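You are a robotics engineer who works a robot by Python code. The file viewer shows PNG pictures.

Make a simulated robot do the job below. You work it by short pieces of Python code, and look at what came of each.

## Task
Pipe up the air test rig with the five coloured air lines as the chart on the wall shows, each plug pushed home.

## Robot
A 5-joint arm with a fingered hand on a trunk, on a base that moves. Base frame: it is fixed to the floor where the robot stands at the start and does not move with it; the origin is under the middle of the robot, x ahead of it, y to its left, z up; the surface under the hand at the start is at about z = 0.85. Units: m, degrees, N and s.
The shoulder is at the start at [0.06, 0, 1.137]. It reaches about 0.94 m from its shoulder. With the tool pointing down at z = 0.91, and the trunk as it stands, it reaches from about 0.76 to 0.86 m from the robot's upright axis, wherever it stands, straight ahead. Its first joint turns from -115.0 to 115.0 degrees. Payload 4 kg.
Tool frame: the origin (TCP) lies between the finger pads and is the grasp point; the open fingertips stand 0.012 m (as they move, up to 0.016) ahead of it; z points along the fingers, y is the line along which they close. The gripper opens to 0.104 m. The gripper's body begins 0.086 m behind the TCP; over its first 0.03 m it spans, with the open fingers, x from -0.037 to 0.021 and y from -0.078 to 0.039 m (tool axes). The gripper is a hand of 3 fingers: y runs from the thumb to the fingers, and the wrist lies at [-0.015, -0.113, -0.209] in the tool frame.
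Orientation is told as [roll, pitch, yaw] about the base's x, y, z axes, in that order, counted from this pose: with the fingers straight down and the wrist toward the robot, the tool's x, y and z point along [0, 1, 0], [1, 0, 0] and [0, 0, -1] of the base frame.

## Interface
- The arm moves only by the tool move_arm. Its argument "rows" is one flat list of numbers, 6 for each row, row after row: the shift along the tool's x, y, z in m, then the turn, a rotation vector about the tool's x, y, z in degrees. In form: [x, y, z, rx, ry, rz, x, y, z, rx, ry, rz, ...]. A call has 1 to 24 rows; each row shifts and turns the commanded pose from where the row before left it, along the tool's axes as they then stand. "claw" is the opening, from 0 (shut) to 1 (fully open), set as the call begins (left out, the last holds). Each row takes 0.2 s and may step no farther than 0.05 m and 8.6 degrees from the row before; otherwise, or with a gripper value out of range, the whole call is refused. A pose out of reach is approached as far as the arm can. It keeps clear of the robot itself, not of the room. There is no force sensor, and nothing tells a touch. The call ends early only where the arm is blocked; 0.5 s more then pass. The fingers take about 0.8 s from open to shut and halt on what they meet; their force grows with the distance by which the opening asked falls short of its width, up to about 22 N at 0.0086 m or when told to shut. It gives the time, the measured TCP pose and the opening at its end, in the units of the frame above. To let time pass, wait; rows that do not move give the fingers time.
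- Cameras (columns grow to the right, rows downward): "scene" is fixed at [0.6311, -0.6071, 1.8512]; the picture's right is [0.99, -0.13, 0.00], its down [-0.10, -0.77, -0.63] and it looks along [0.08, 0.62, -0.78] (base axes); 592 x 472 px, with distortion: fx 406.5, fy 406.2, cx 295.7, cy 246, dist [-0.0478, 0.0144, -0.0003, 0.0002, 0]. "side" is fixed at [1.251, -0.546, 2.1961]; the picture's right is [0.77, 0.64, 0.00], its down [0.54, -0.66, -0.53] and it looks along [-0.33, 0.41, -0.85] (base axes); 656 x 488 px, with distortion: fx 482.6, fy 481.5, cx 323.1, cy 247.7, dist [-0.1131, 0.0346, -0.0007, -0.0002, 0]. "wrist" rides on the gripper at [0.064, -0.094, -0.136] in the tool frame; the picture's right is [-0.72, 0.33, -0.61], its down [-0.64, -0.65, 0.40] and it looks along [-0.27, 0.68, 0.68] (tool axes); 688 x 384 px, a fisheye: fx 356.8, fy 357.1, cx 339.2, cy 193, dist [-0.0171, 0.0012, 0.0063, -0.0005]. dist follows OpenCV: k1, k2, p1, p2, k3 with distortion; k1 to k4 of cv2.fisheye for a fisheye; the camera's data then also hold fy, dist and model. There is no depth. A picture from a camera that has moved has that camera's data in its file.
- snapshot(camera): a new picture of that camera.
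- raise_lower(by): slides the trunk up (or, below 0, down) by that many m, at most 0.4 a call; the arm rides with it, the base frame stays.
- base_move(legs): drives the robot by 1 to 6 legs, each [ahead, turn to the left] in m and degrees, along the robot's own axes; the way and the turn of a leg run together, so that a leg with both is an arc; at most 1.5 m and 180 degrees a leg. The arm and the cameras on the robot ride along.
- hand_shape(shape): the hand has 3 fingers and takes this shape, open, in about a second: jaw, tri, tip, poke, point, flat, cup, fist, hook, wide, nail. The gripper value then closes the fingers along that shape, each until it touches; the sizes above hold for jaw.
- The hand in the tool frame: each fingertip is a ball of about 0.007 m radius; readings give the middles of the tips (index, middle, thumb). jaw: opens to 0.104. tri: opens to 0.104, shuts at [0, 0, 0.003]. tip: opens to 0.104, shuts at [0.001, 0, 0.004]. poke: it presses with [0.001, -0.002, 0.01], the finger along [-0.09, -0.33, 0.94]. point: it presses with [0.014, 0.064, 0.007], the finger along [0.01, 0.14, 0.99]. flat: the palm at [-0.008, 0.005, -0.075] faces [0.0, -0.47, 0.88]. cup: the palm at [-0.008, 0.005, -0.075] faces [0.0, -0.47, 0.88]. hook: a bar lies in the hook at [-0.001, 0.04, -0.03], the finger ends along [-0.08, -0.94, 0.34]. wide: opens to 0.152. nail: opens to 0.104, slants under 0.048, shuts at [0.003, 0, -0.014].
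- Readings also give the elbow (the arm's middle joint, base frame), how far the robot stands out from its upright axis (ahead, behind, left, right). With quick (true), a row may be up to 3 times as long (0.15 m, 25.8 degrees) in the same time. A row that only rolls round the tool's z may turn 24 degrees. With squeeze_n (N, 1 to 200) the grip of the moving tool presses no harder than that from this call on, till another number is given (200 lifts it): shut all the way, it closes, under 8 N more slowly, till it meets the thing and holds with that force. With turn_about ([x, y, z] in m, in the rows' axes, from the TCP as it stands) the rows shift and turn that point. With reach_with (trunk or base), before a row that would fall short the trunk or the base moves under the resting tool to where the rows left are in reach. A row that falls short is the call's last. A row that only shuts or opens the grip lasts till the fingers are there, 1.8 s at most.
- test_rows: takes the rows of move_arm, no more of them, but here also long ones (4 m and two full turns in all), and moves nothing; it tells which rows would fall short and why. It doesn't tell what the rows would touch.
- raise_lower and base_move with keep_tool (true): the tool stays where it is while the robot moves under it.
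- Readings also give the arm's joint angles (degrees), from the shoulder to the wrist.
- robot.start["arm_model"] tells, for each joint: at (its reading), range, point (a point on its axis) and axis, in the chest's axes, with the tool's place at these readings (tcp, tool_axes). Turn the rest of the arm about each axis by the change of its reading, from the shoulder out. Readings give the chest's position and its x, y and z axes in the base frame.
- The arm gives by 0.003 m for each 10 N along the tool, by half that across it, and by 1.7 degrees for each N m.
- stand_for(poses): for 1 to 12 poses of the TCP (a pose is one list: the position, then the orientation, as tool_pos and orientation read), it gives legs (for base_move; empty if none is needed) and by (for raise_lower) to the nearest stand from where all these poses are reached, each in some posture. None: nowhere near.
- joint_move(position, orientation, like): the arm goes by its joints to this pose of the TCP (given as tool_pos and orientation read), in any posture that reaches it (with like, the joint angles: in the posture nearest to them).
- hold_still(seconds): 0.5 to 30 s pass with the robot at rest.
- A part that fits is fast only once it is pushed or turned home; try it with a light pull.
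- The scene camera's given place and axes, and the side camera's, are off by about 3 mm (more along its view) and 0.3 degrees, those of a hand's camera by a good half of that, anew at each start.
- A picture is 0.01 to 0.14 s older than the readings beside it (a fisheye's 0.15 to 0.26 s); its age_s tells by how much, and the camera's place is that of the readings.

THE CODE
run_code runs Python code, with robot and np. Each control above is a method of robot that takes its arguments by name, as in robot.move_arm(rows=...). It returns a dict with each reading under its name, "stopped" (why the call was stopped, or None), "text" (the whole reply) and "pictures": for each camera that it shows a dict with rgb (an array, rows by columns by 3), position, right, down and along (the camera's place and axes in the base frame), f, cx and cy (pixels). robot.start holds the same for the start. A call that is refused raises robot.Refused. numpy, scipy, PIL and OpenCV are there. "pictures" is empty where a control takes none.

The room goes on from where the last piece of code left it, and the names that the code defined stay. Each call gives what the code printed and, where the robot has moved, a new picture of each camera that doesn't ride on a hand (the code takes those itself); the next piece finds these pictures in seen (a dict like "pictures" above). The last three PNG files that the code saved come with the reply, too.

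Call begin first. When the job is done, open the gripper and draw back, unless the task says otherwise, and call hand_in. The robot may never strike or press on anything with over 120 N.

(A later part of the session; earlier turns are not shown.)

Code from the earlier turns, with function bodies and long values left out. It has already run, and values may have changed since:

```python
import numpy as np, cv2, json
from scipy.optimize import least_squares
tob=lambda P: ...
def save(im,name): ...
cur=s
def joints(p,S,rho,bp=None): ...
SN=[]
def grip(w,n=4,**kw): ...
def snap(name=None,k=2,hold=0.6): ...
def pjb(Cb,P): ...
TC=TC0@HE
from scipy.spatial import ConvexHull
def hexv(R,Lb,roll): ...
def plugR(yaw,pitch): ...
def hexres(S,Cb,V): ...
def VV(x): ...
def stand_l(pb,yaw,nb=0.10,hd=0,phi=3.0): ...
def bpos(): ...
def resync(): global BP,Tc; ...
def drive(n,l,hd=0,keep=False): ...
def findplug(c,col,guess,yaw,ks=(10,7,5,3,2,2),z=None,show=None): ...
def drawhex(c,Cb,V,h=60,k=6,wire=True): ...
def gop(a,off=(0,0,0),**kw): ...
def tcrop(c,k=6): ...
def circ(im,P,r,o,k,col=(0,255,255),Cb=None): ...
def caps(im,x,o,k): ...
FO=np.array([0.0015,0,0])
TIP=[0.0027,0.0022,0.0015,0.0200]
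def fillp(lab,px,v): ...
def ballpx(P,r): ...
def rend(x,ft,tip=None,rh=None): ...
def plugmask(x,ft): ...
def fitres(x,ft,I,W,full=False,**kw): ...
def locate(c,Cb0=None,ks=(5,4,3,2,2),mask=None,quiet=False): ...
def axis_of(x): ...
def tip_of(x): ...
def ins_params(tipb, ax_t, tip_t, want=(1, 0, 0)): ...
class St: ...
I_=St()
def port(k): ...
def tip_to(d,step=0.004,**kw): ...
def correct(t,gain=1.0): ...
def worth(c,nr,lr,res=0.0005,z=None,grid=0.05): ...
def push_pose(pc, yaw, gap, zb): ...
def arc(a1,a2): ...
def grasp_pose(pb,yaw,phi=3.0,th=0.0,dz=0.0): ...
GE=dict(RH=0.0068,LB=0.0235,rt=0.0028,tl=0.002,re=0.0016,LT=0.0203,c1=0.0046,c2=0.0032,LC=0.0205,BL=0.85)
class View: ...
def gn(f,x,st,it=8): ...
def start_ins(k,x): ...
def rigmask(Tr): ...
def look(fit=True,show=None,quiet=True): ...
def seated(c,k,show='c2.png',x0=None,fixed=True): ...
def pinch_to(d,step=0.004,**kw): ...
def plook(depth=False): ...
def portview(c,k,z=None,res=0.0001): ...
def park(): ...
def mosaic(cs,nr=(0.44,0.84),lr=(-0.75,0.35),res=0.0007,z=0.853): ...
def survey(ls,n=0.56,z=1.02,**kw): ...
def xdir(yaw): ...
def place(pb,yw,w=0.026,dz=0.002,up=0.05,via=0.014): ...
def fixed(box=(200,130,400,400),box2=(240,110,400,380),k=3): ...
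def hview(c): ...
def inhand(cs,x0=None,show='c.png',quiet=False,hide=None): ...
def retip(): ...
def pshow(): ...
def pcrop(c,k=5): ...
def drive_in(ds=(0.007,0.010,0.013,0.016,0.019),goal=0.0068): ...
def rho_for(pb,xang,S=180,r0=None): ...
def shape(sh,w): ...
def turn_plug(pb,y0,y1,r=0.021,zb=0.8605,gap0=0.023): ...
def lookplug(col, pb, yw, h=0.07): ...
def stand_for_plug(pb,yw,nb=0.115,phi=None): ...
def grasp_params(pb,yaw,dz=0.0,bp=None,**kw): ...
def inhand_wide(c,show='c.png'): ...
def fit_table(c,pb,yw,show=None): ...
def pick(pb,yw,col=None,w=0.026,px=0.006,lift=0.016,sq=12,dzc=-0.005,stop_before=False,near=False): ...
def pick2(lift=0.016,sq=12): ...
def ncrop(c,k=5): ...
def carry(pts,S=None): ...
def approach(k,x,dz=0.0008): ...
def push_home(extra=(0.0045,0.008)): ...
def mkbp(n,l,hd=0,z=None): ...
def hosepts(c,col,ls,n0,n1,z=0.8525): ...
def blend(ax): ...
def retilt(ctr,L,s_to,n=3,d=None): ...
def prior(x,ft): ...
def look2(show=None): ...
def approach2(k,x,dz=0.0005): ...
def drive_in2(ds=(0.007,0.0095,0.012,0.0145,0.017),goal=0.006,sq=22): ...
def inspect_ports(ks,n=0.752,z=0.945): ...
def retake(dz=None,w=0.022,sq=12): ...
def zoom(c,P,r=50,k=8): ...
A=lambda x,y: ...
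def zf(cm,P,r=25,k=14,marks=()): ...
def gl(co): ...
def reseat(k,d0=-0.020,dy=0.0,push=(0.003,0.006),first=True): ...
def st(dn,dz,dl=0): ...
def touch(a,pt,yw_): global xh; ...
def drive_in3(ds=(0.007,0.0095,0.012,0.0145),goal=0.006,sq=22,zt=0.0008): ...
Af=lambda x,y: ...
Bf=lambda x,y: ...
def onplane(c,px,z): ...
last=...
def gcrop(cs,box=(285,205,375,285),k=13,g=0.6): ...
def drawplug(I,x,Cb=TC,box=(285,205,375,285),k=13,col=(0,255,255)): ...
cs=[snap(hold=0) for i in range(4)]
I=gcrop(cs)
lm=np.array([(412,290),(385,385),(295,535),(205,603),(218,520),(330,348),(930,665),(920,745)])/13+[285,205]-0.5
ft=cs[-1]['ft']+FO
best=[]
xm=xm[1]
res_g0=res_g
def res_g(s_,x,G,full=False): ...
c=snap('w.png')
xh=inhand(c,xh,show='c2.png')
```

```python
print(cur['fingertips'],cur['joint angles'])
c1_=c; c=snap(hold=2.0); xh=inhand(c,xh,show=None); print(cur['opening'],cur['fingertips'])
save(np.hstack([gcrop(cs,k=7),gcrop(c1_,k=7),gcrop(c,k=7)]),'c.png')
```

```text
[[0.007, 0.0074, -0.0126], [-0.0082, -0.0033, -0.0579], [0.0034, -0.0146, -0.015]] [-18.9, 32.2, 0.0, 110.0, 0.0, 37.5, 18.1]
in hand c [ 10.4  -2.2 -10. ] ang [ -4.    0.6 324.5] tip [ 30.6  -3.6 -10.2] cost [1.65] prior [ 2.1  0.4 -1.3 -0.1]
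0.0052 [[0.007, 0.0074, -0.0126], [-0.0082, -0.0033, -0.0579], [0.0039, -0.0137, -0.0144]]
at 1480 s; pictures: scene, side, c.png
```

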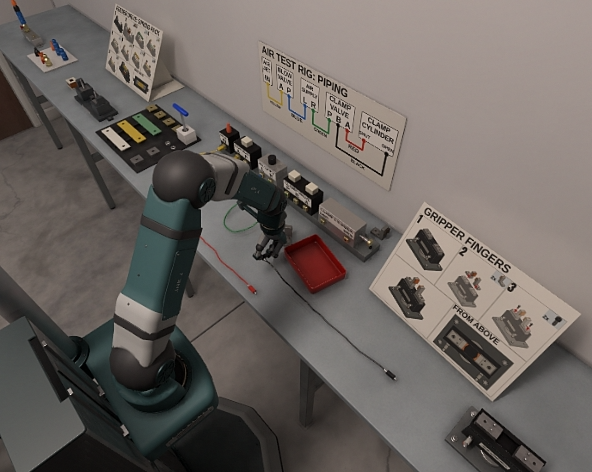

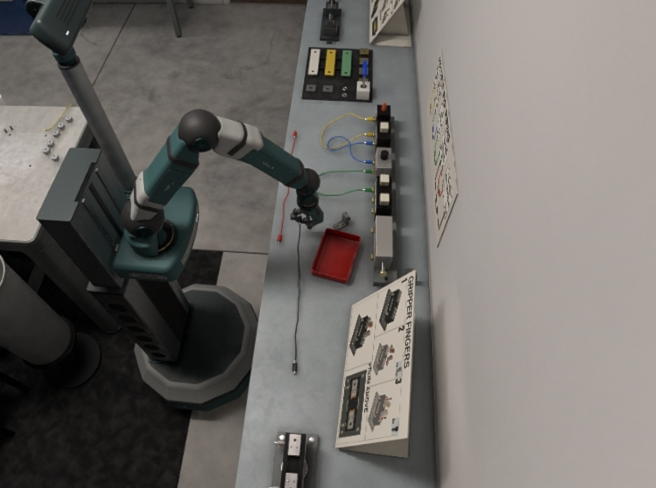

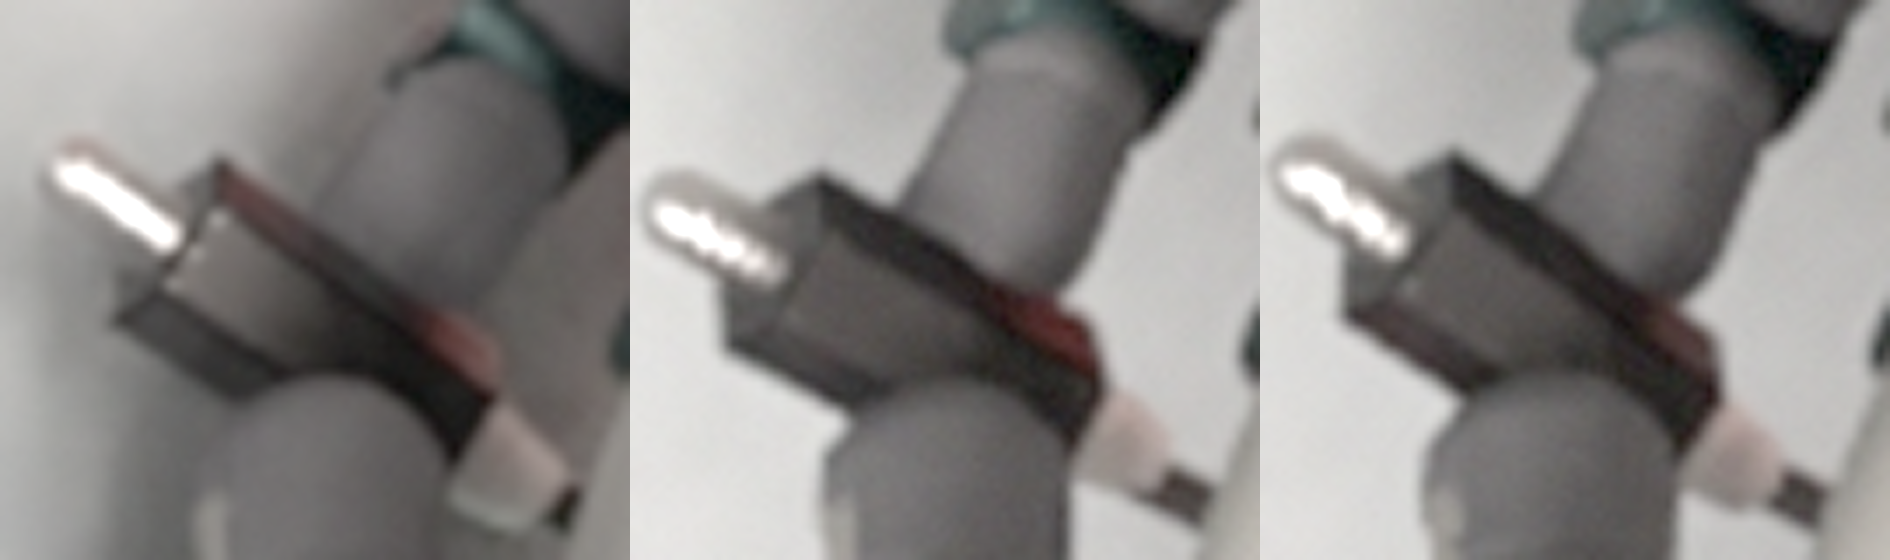

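```python
carry([([0.565,-0.26,0.885],92,170)])
c=snap(); xh=inhand(c,xh,show=None); print(cur['opening'],cur['fingertips']); ps=[c]
grip(0.0,n=4,squeeze_n=6); c=snap(); xh=inhand(c,xh,show=None); ps.append(c)
c=snap(hold=1.5); xh=inhand(c,xh,show=None); ps.append(c); print(cur['opening'],cur['fingertips'])
save(np.hstack([gcrop(c,k=7) for c in ps]),'c.png')
```

```text
in hand c [ 10.6  -1.7 -11.1] ang [  4.6   0.8 324.8] tip [ 30.8  -0.  -11.4] cost [1.75] prior [ 1.6  0.5  2.5 -0.1]
0.0055 [[0.0045, 0.008, -0.0142], [-0.0082, -0.0033, -0.0579], [0.0051, -0.0141, -0.0154]]
open 0.0053 [[0.0032, 0.0076, -0.0133], [-0.0082, -0.0033, -0.0579], [0.0033, -0.0146, -0.0143]]
in hand c [  9.2  -2.2 -10.2] ang [  2.   -0.7 326.9] tip [ 29.4  -1.5 -10. ] cost [1.81] prior [ 1.   0.6  1.4 -0.2]
in hand c [  8.4  -2.7 -10.1] ang [ -1.3  -1.1 328.3] tip [28.6 -3.1 -9.7] cost [1.58] prior [ 1.   0.9 -0.  -0.2]
0.0058 [[0.0032, 0.0076, -0.0133], [-0.0082, -0.0033, -0.0579], [0.0016, -0.0141, -0.0157]]
at 1485 s; pictures: scene, side, c.png
```

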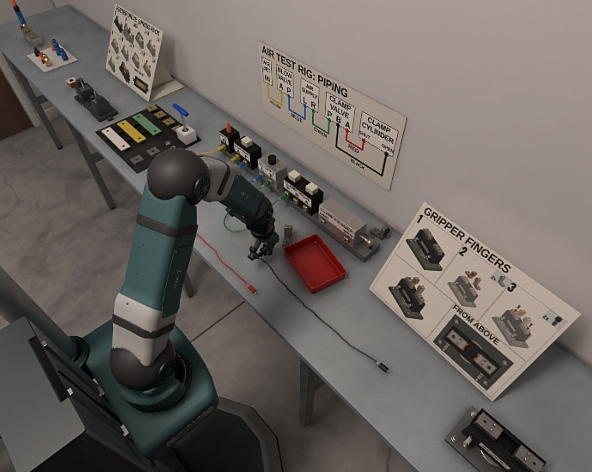

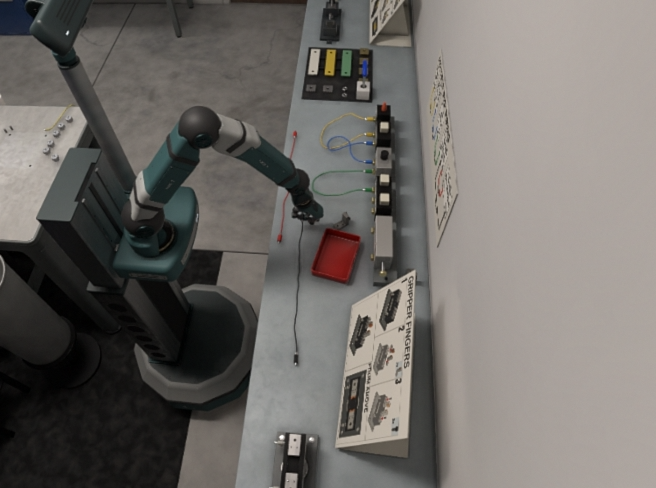

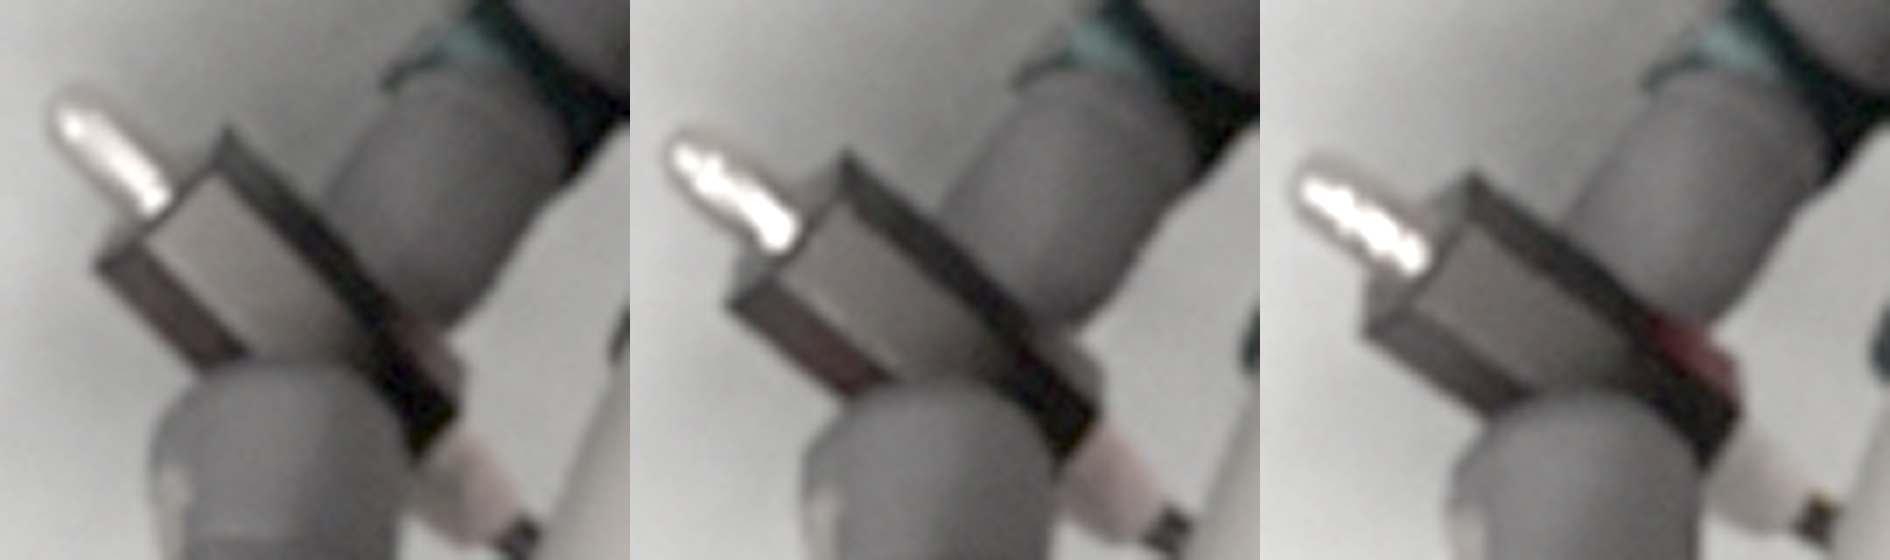

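```python
carry([([0.565,-0.255,0.893],91,180)])
c=snap(); xh=inhand(c,xh,show=None); ps=[c]; print(cur['opening'],cur['fingertips'])
drive(0.10,-0.23,keep=True)
c=snap(); xh=inhand(c,xh,show=None); ps.append(c); print(cur['opening'],cur['fingertips'])
c=snap(hold=1.5); xh=inhand(c,xh,show=None); ps.append(c); print(cur['opening'],cur['fingertips'])
save(np.hstack([gcrop(c,k=7) for c in ps]),'c.png')
```

```text
in hand c [  8.4  -2.8 -10.2] ang [ -2.1  -2.1 327.7] tip [28.6 -3.5 -9.5] cost [1.7] prior [ 0.9  0.7 -0.4 -0.3]
0.0057 [[0.0032, 0.0076, -0.0133], [-0.0082, -0.0033, -0.0579], [0.0016, -0.0141, -0.0157]]
t 1517.9 tcp(b) [ 0.563  -0.2655  0.8928] ori [-0.1, 37.5, 35.2] q [  5.2  31.2 116.   33.1  -6. ] open 0.0057 base(b) [ 0.1118 -0.2313] -1.3 chz 1.1382  
in hand c [  8.5  -3.  -10.6] ang [ -2.1  -3.7 336.7] tip [28.7 -3.7 -9.3] cost [1.02] prior [ 0.5  0.4 -0.4 -0.5]
0.0057 [[0.0032, 0.0076, -0.0133], [-0.0082, -0.0033, -0.0579], [0.0016, -0.0141, -0.0157]]
in hand c [  8.6  -3.  -10.6] ang [ -2.2  -3.4 336.5] tip [28.7 -3.8 -9.3] cost [1.13] prior [ 0.5  0.4 -0.5 -0.5]
0.0057 [[0.0032, 0.0076, -0.0133], [-0.0082, -0.0033, -0.0579], [0.0016, -0.0141, -0.0157]]
at 1520 s; pictures: scene, side, c.png
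```

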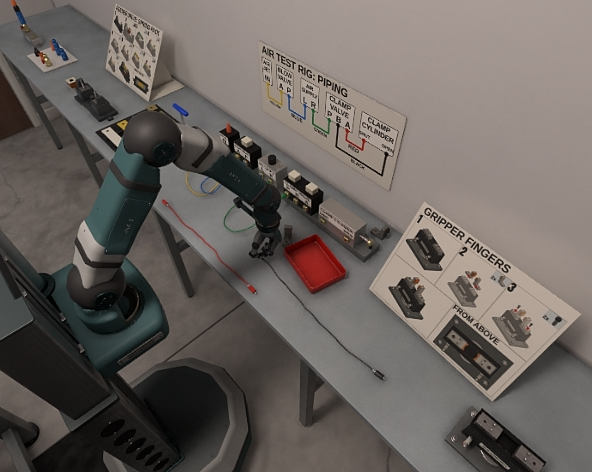

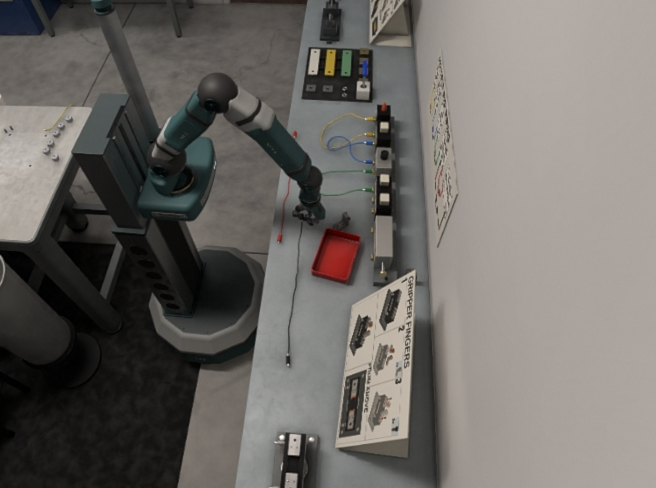

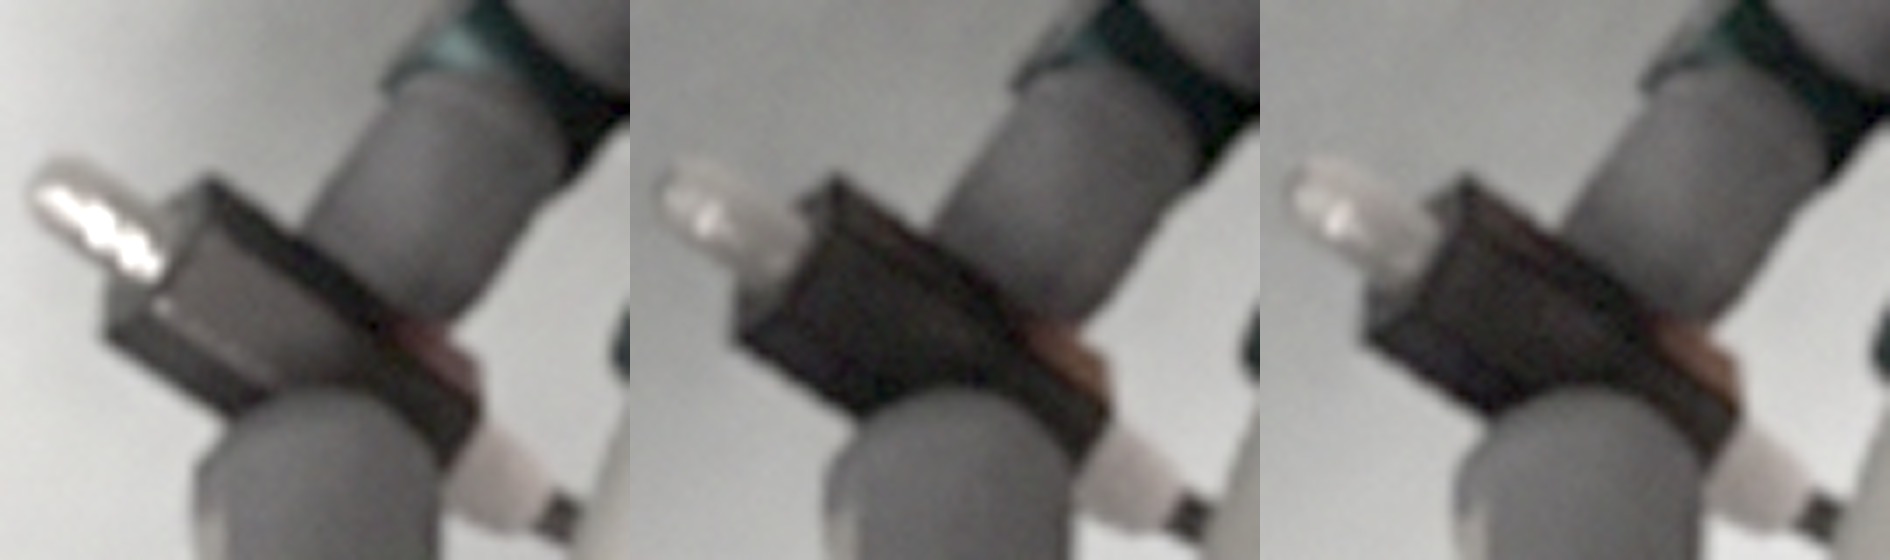

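```python
carry([([0.575,-0.20,0.90],90,180),([0.58,-0.12,0.905],89,180)])
c=snap(); xh=inhand(c,xh,show=None); print(cur['opening']); fixed(box=(200,150,420,400),box2=(240,130,400,380))
```

```text
in hand c [  8.2  -2.8 -10.3] ang [ -2.4  -3.7 332. ] tip [28.4 -3.7 -9. ] cost [1.62] prior [ 0.8  0.6 -0.6 -0.5]
0.0057
at 1524 s; pictures: scene, side, f.png
```

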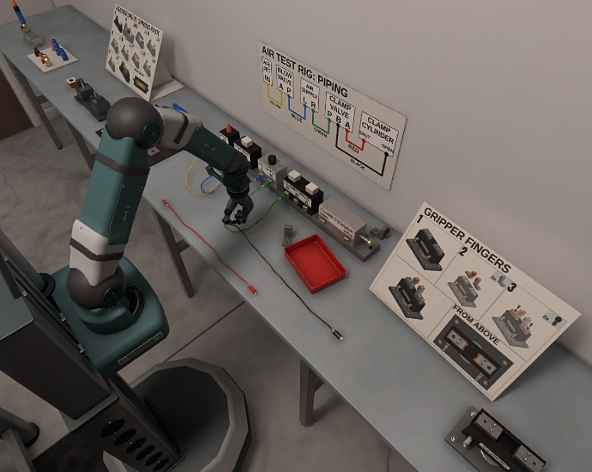

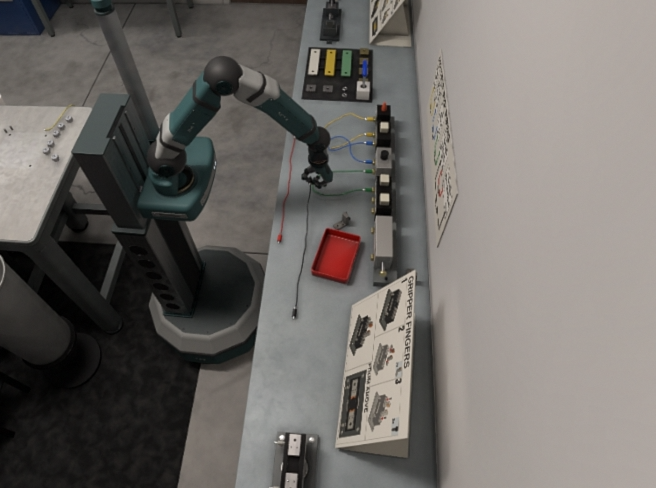

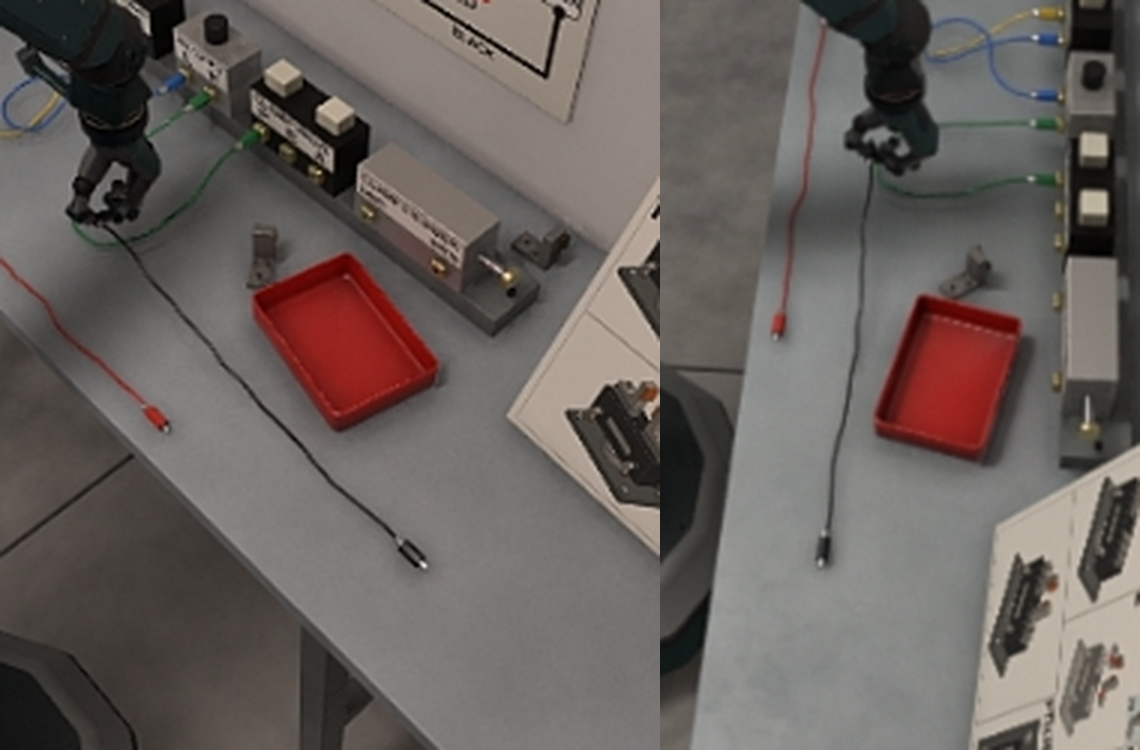

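```python
carry([([0.585,-0.03,0.91],87,180),([0.625,-0.045,0.93],65,180),([0.675,-0.09,0.94],38,180)])
c=snap('w.png'); xh=inhand(c,xh,show=None); print(cur['opening']); fixed(box=(200,150,420,400),box2=(240,130,400,380))
```

```text
in hand c [ 8.3 -3.1 -9.8] ang [ -0.7  -4.6 326.1] tip [28.4 -3.3 -8.2] cost [1.52] prior [ 1.   0.6  0.2 -0.5]
0.0061
at 1532 s; pictures: scene, side, w.png, f.png
```

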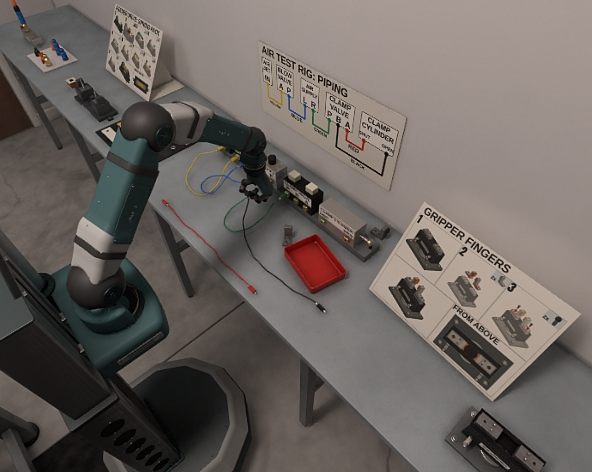

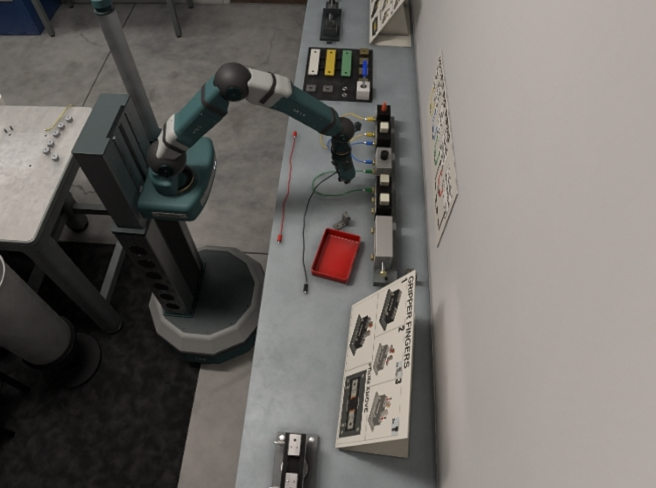

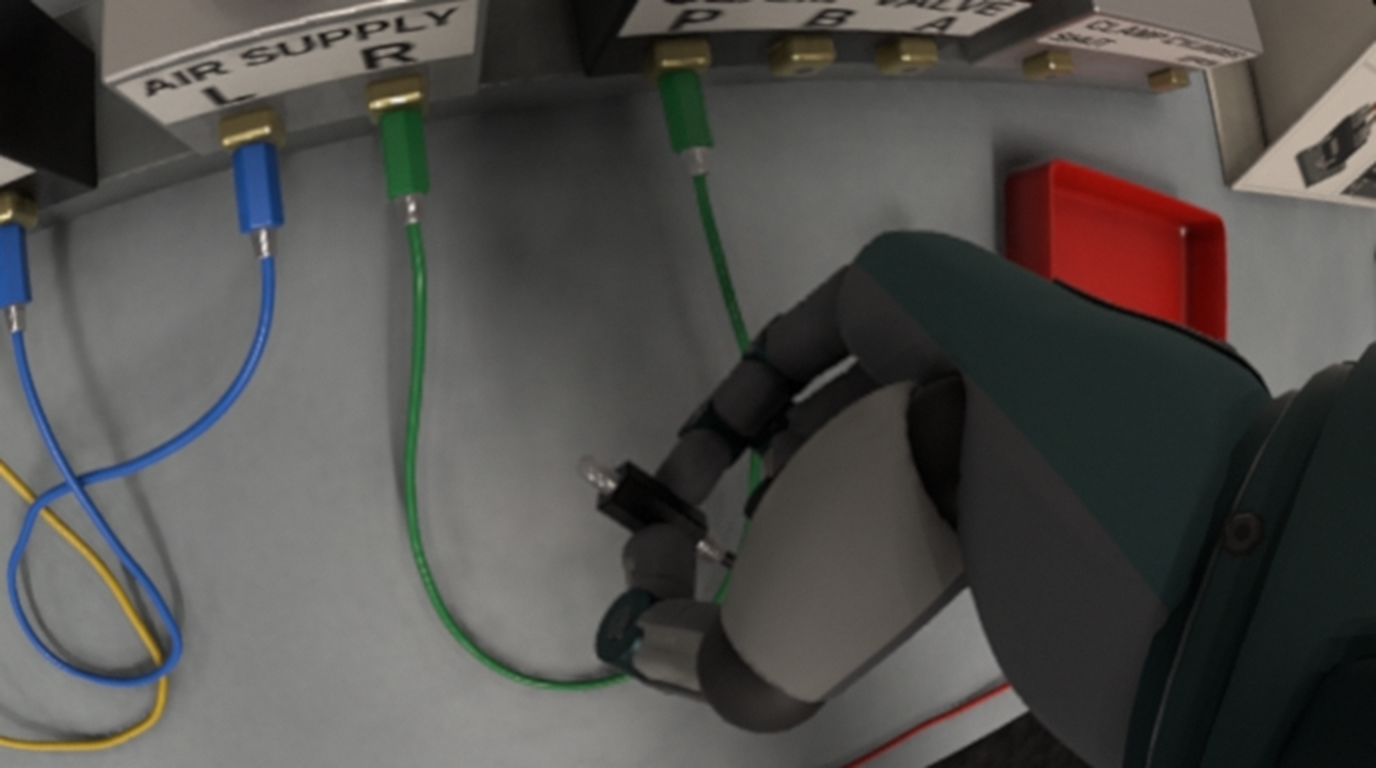

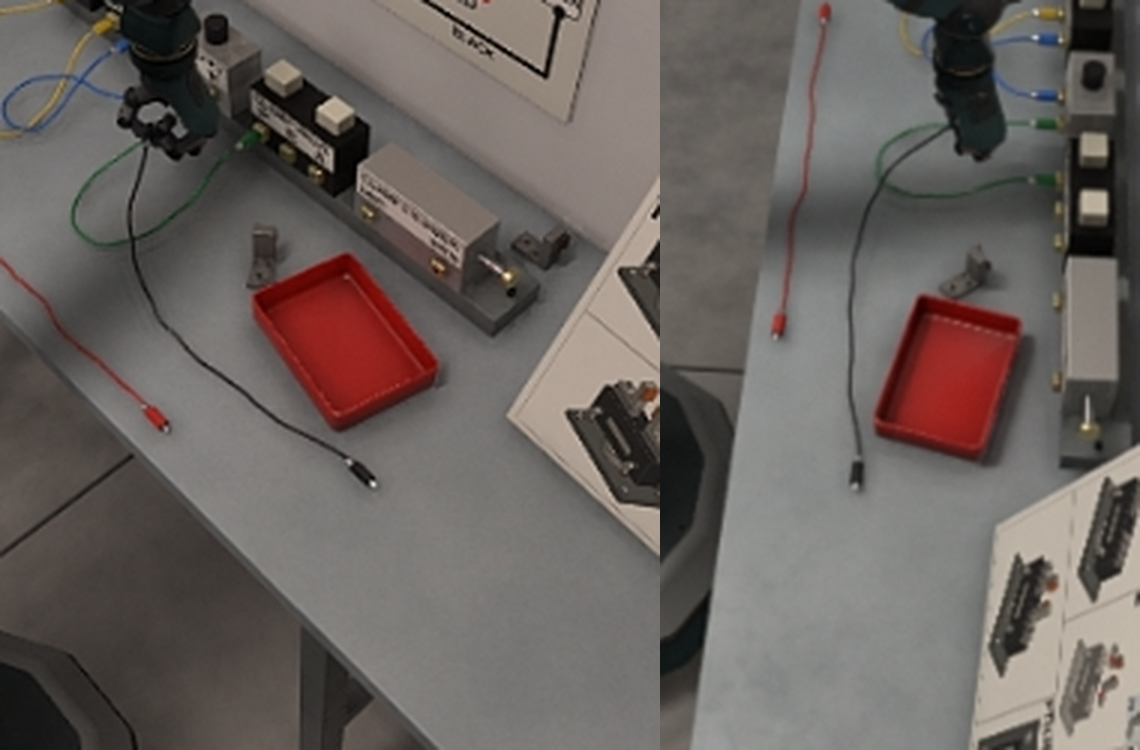

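```python
carry([([0.71,-0.15,0.942],15,179)])
c=snap(); xh=inhand(c,xh,show='c2.png')
start_ins('cB',xh); I_.ax=blend(I_.ax); I_.dz=0.001; I_.off[2]=0.001
a=ins_params(port('cB')+[0.016,0,0],I_.ax,I_.tip); print('end joints',joints(*a),a[1:])
a=ins_params(port('cB')+[-0.022,0,0.001],I_.ax,I_.tip); print(tob(a[0]),a[1:])
gop(a,[0,0,0.03],step=0.012,astep=4,show=False); I_.d=-0.022; look2(show='c2.png'); snap('w.png'); fixed(box=(200,150,420,400),box2=(240,130,400,380))
```

```text
in hand c [  8.6  -3.5 -10.1] ang [ -1.7  -2.9 326.5] tip [28.8 -4.1 -9. ] cost [1.42] prior [ 0.4  0.5 -0.3 -0.4]
end joints (array([-3.936 , 52.1976, 76.2424, 50.2573, 95.7995]), np.float64(0.5918555197385242)) (np.float64(178.6973033536612), np.float64(95.7995053568304))
[ 0.7473 -0.1708  0.894 ] (np.float64(178.69710938688397), np.float64(95.97870848067404))
cmd -22.0 rigid [-21.7   1.   31.6] tip [-21.9   1.   30.9] ctr [-42.1   1.   31.3] yaw,pitch [ 0.1 -1. ] hand [ 8.4 -3.  -9.7] [-1.7 -3.5] open 0.0061
at 1540 s; pictures: scene, side, c2.png, w.png, f.png
```

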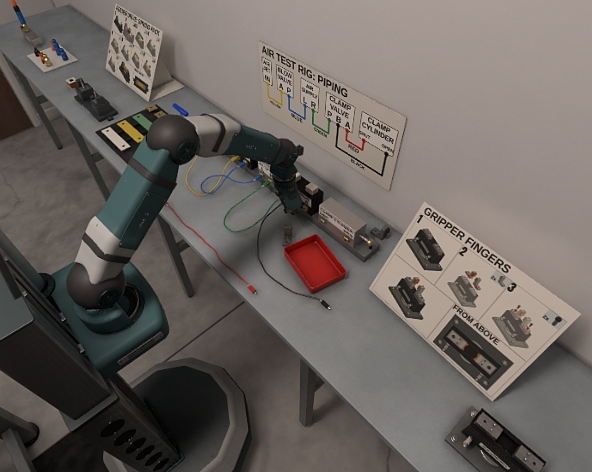

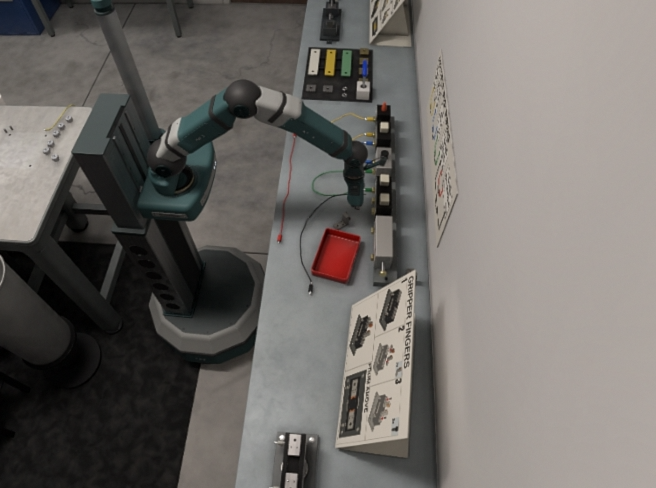

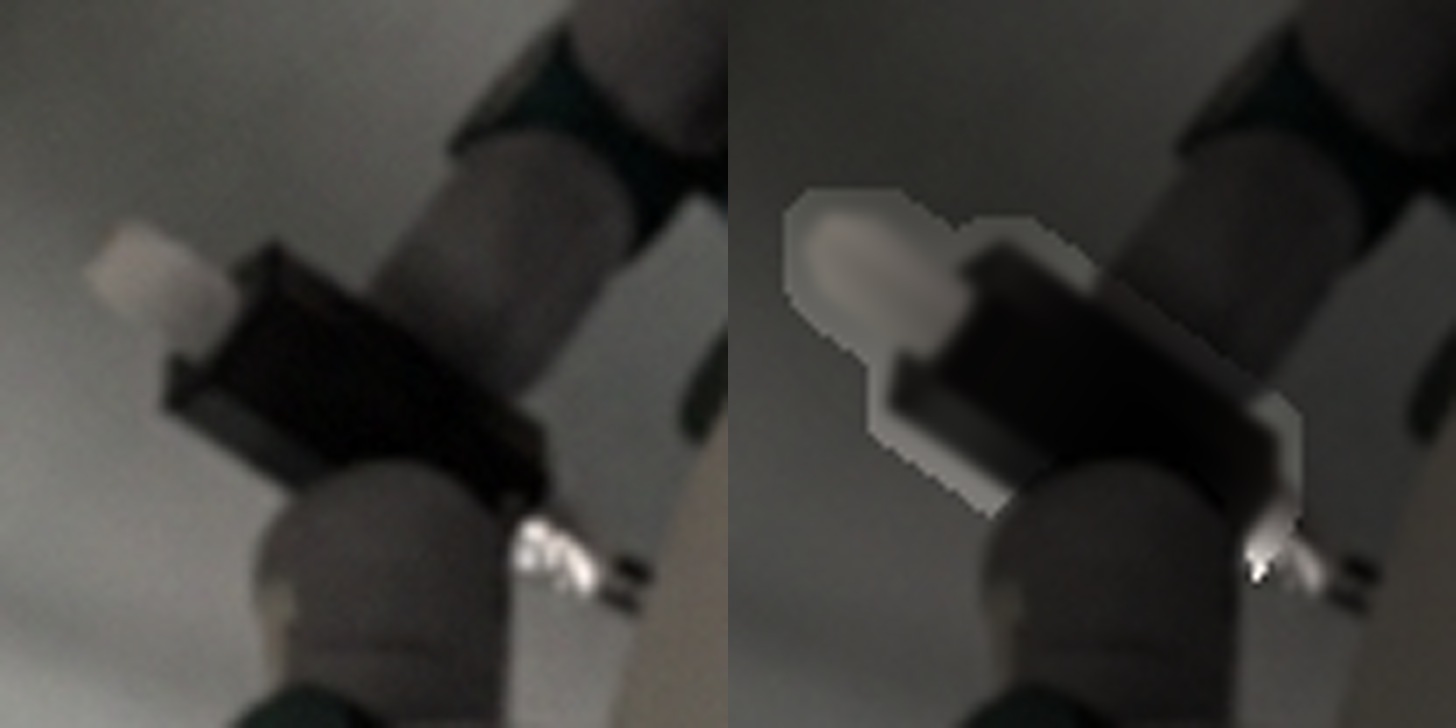

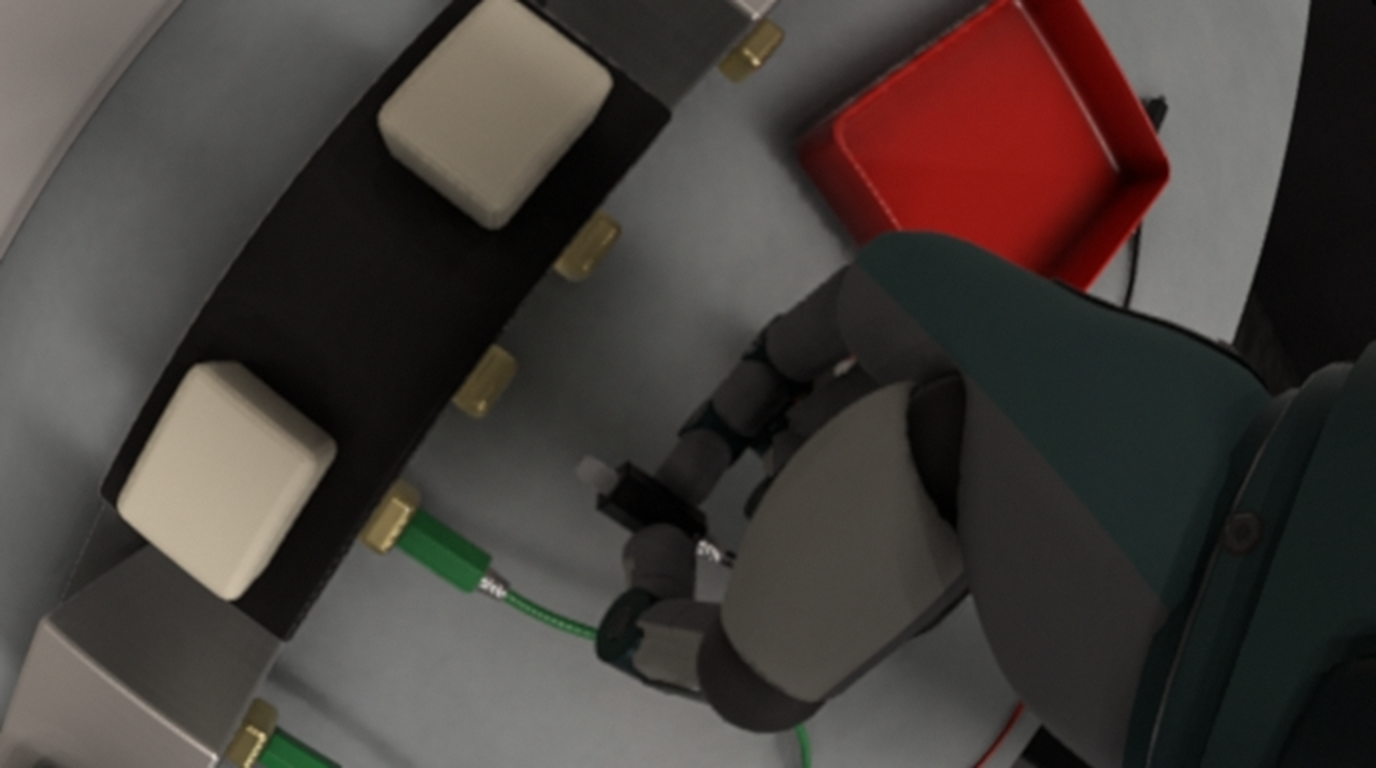

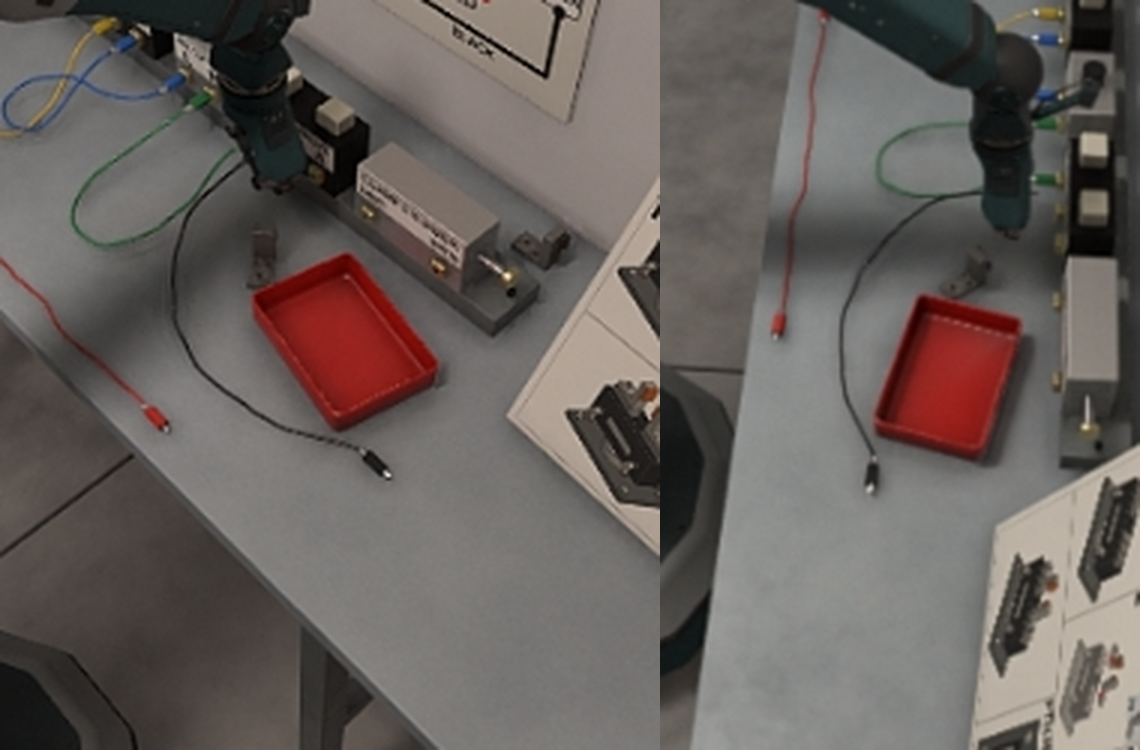

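```python
def approach3():
    t=I_.tr-[0,0,0.03]; correct(t,0.8)
    tip_to(-0.020,0.008); t=look2(); correct(t,0.8)
    tip_to(-0.014); t=look2(show='c2.png'); correct(t,0.7)
    if np.linalg.norm(I_.t-I_.tr)>0.003: print('fit differs'); return False
    I_.tip=(I_.tip+tip_of(I_.x))/2
    for i in range(4):
        tip_to(-0.0065); t=look2()
        if abs(t[1])<0.0009 and abs(t[2]-I_.dz)<0.001: correct(t*[0,1,1]+[I_.d,0,0],0.6); return True
        correct(t,0.6); tip_to(-0.017)
    return False
ok=approach3(); print(ok); pshow(); snap('w.png')
```

```text
cmd -20.0 rigid [-20.5   0.3   0.9] tip [-20.8   0.3   0.2] ctr [-41.    0.3   0.5] yaw,pitch [ 0.1 -1. ] hand [ 8.4 -3.  -9.7] [-1.7 -3.5] open 0.0061
cmd -14.0 rigid [-15.1   0.2   1. ] tip [-15.2   0.2   0.7] ctr [-35.4   0.2   1. ] yaw,pitch [ 0.1 -0.9] hand [  8.5  -3.2 -10. ] [-1.8 -3.5] open 0.0061
cmd -6.5 rigid [-7.4 -0.9  0.8] tip [-7.4 -0.5  0.4] ctr [-27.5  -1.    1.1] yaw,pitch [ 1.3 -1.9] hand [  8.6  -3.2 -10.2] [-2.1 -5.1] open 0.0061
True
at 1546 s; pictures: scene, side, c2.png, c.png, w.png
```

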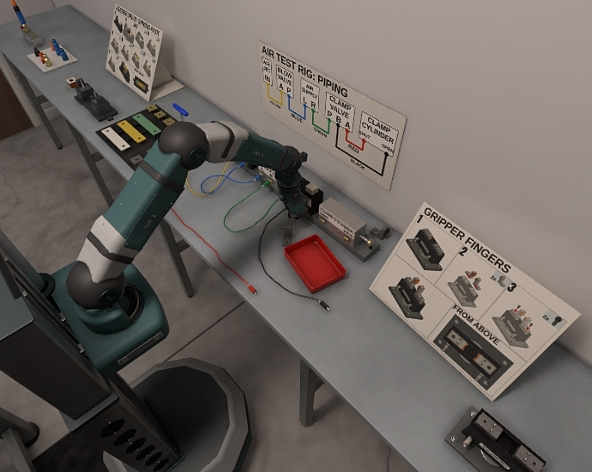

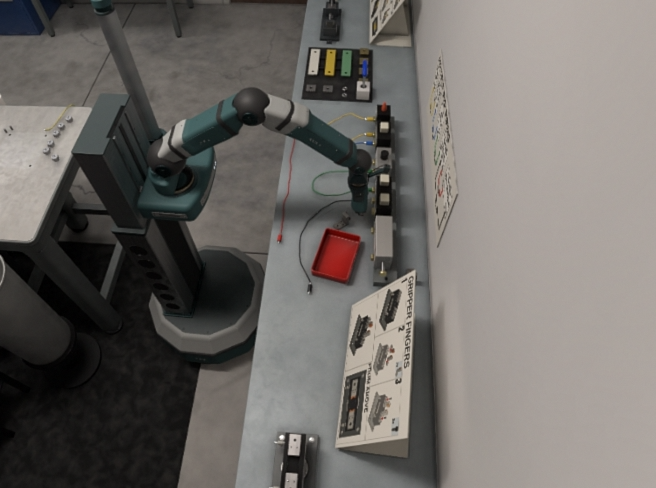

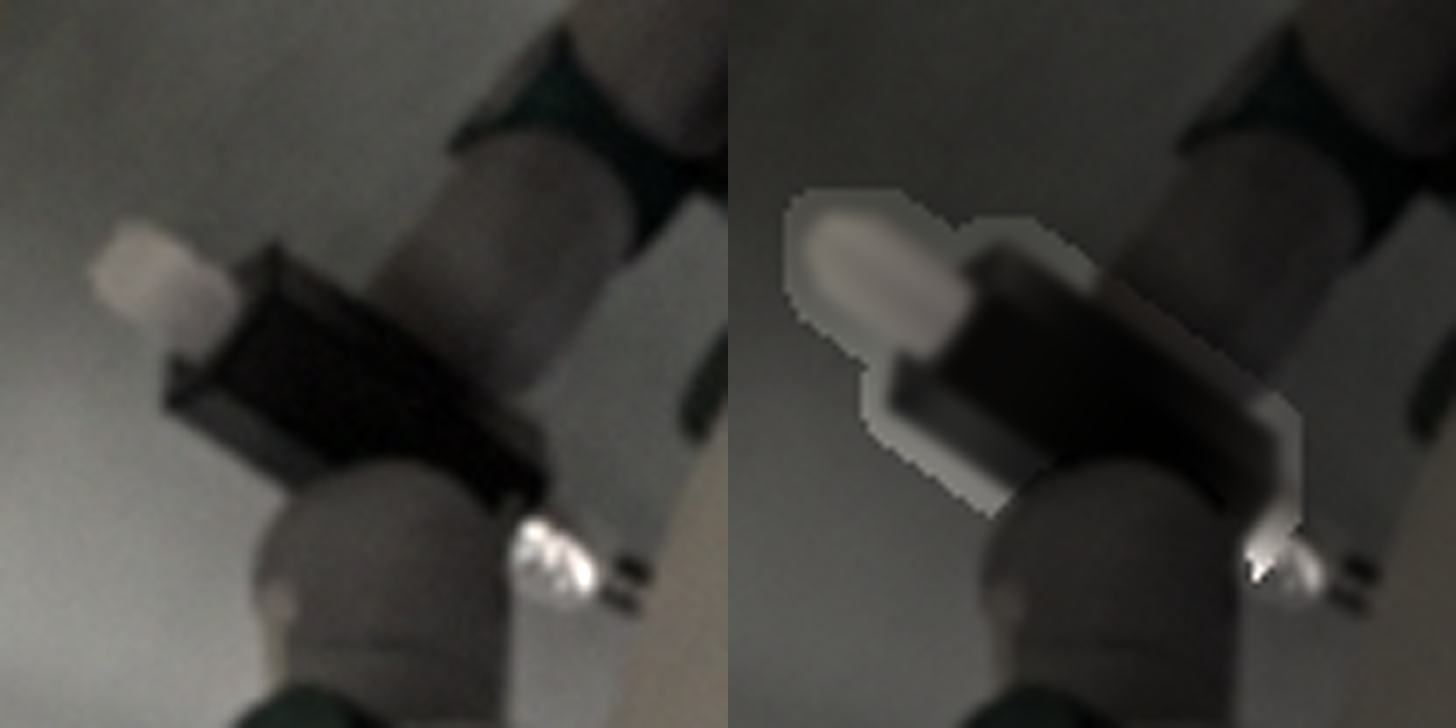

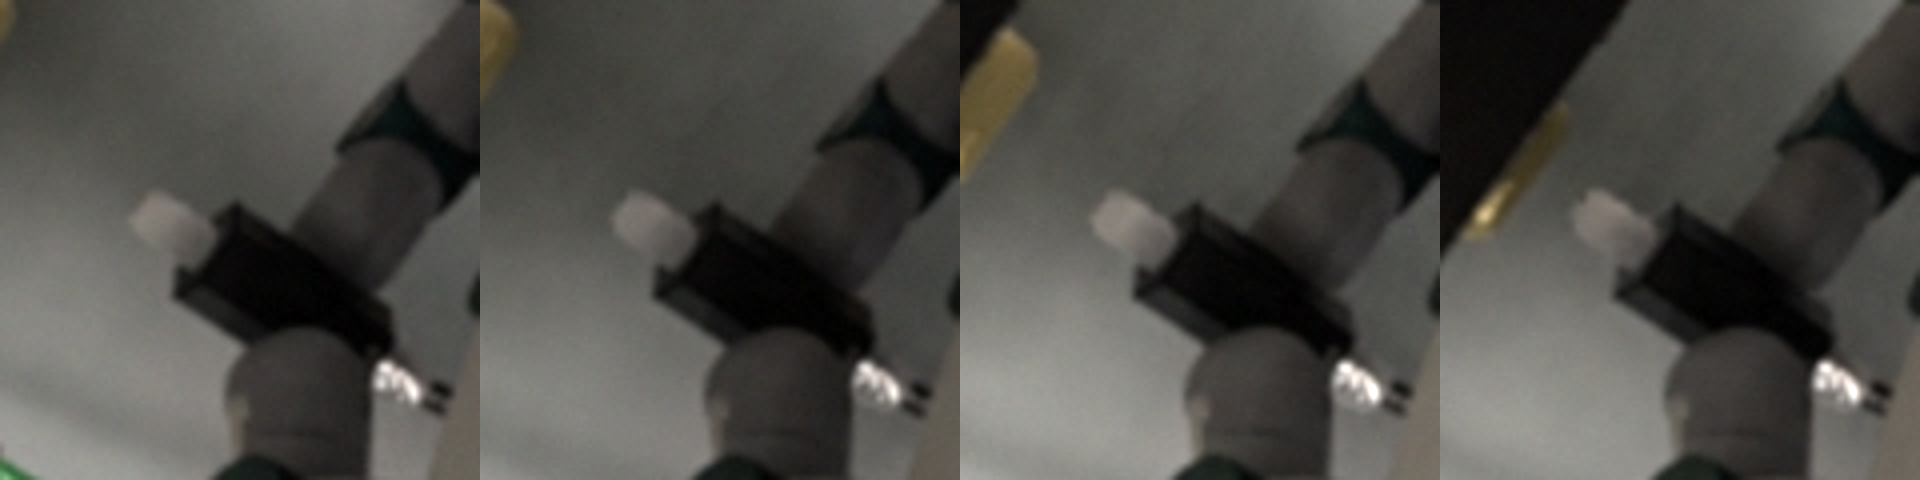

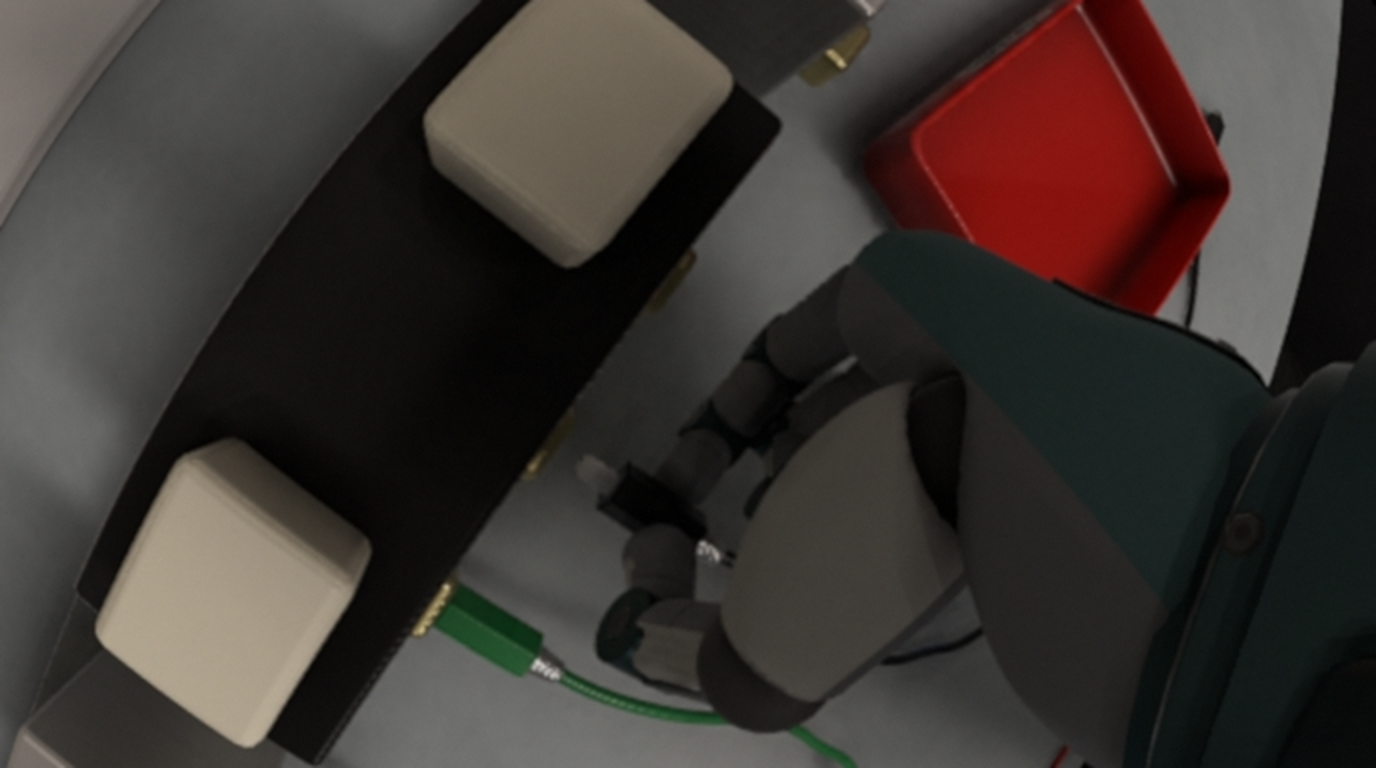

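```python
I_.pics=[]; tip_to(0.001,0.003); look2(); tip_to(0.004,0.002); look2(show='c2.png'); pshow(); print(cur['fingertips'])
```

```text
cmd 1.0 rigid [-0.1 -0.4  0.9] tip [0.  0.1 0.9] ctr [-20.2  -0.5   1.3] yaw,pitch [ 1.6 -1.2] hand [  8.6  -3.3 -10.2] [-2.8 -4.7] open 0.0061
cmd 4.0 rigid [2.2 0.1 0.7] tip [1.5 0.1 1.1] ctr [-18.6  -0.2   1.2] yaw,pitch [ 0.8 -0.3] hand [  7.9  -3.1 -10.4] [-2.8 -3.4] open 0.0061
[[0.0032, 0.0076, -0.0133], [-0.0082, -0.0033, -0.0579], [0.0013, -0.0146, -0.0141]]
at 1549 s; pictures: scene, side, c2.png, c.png
```

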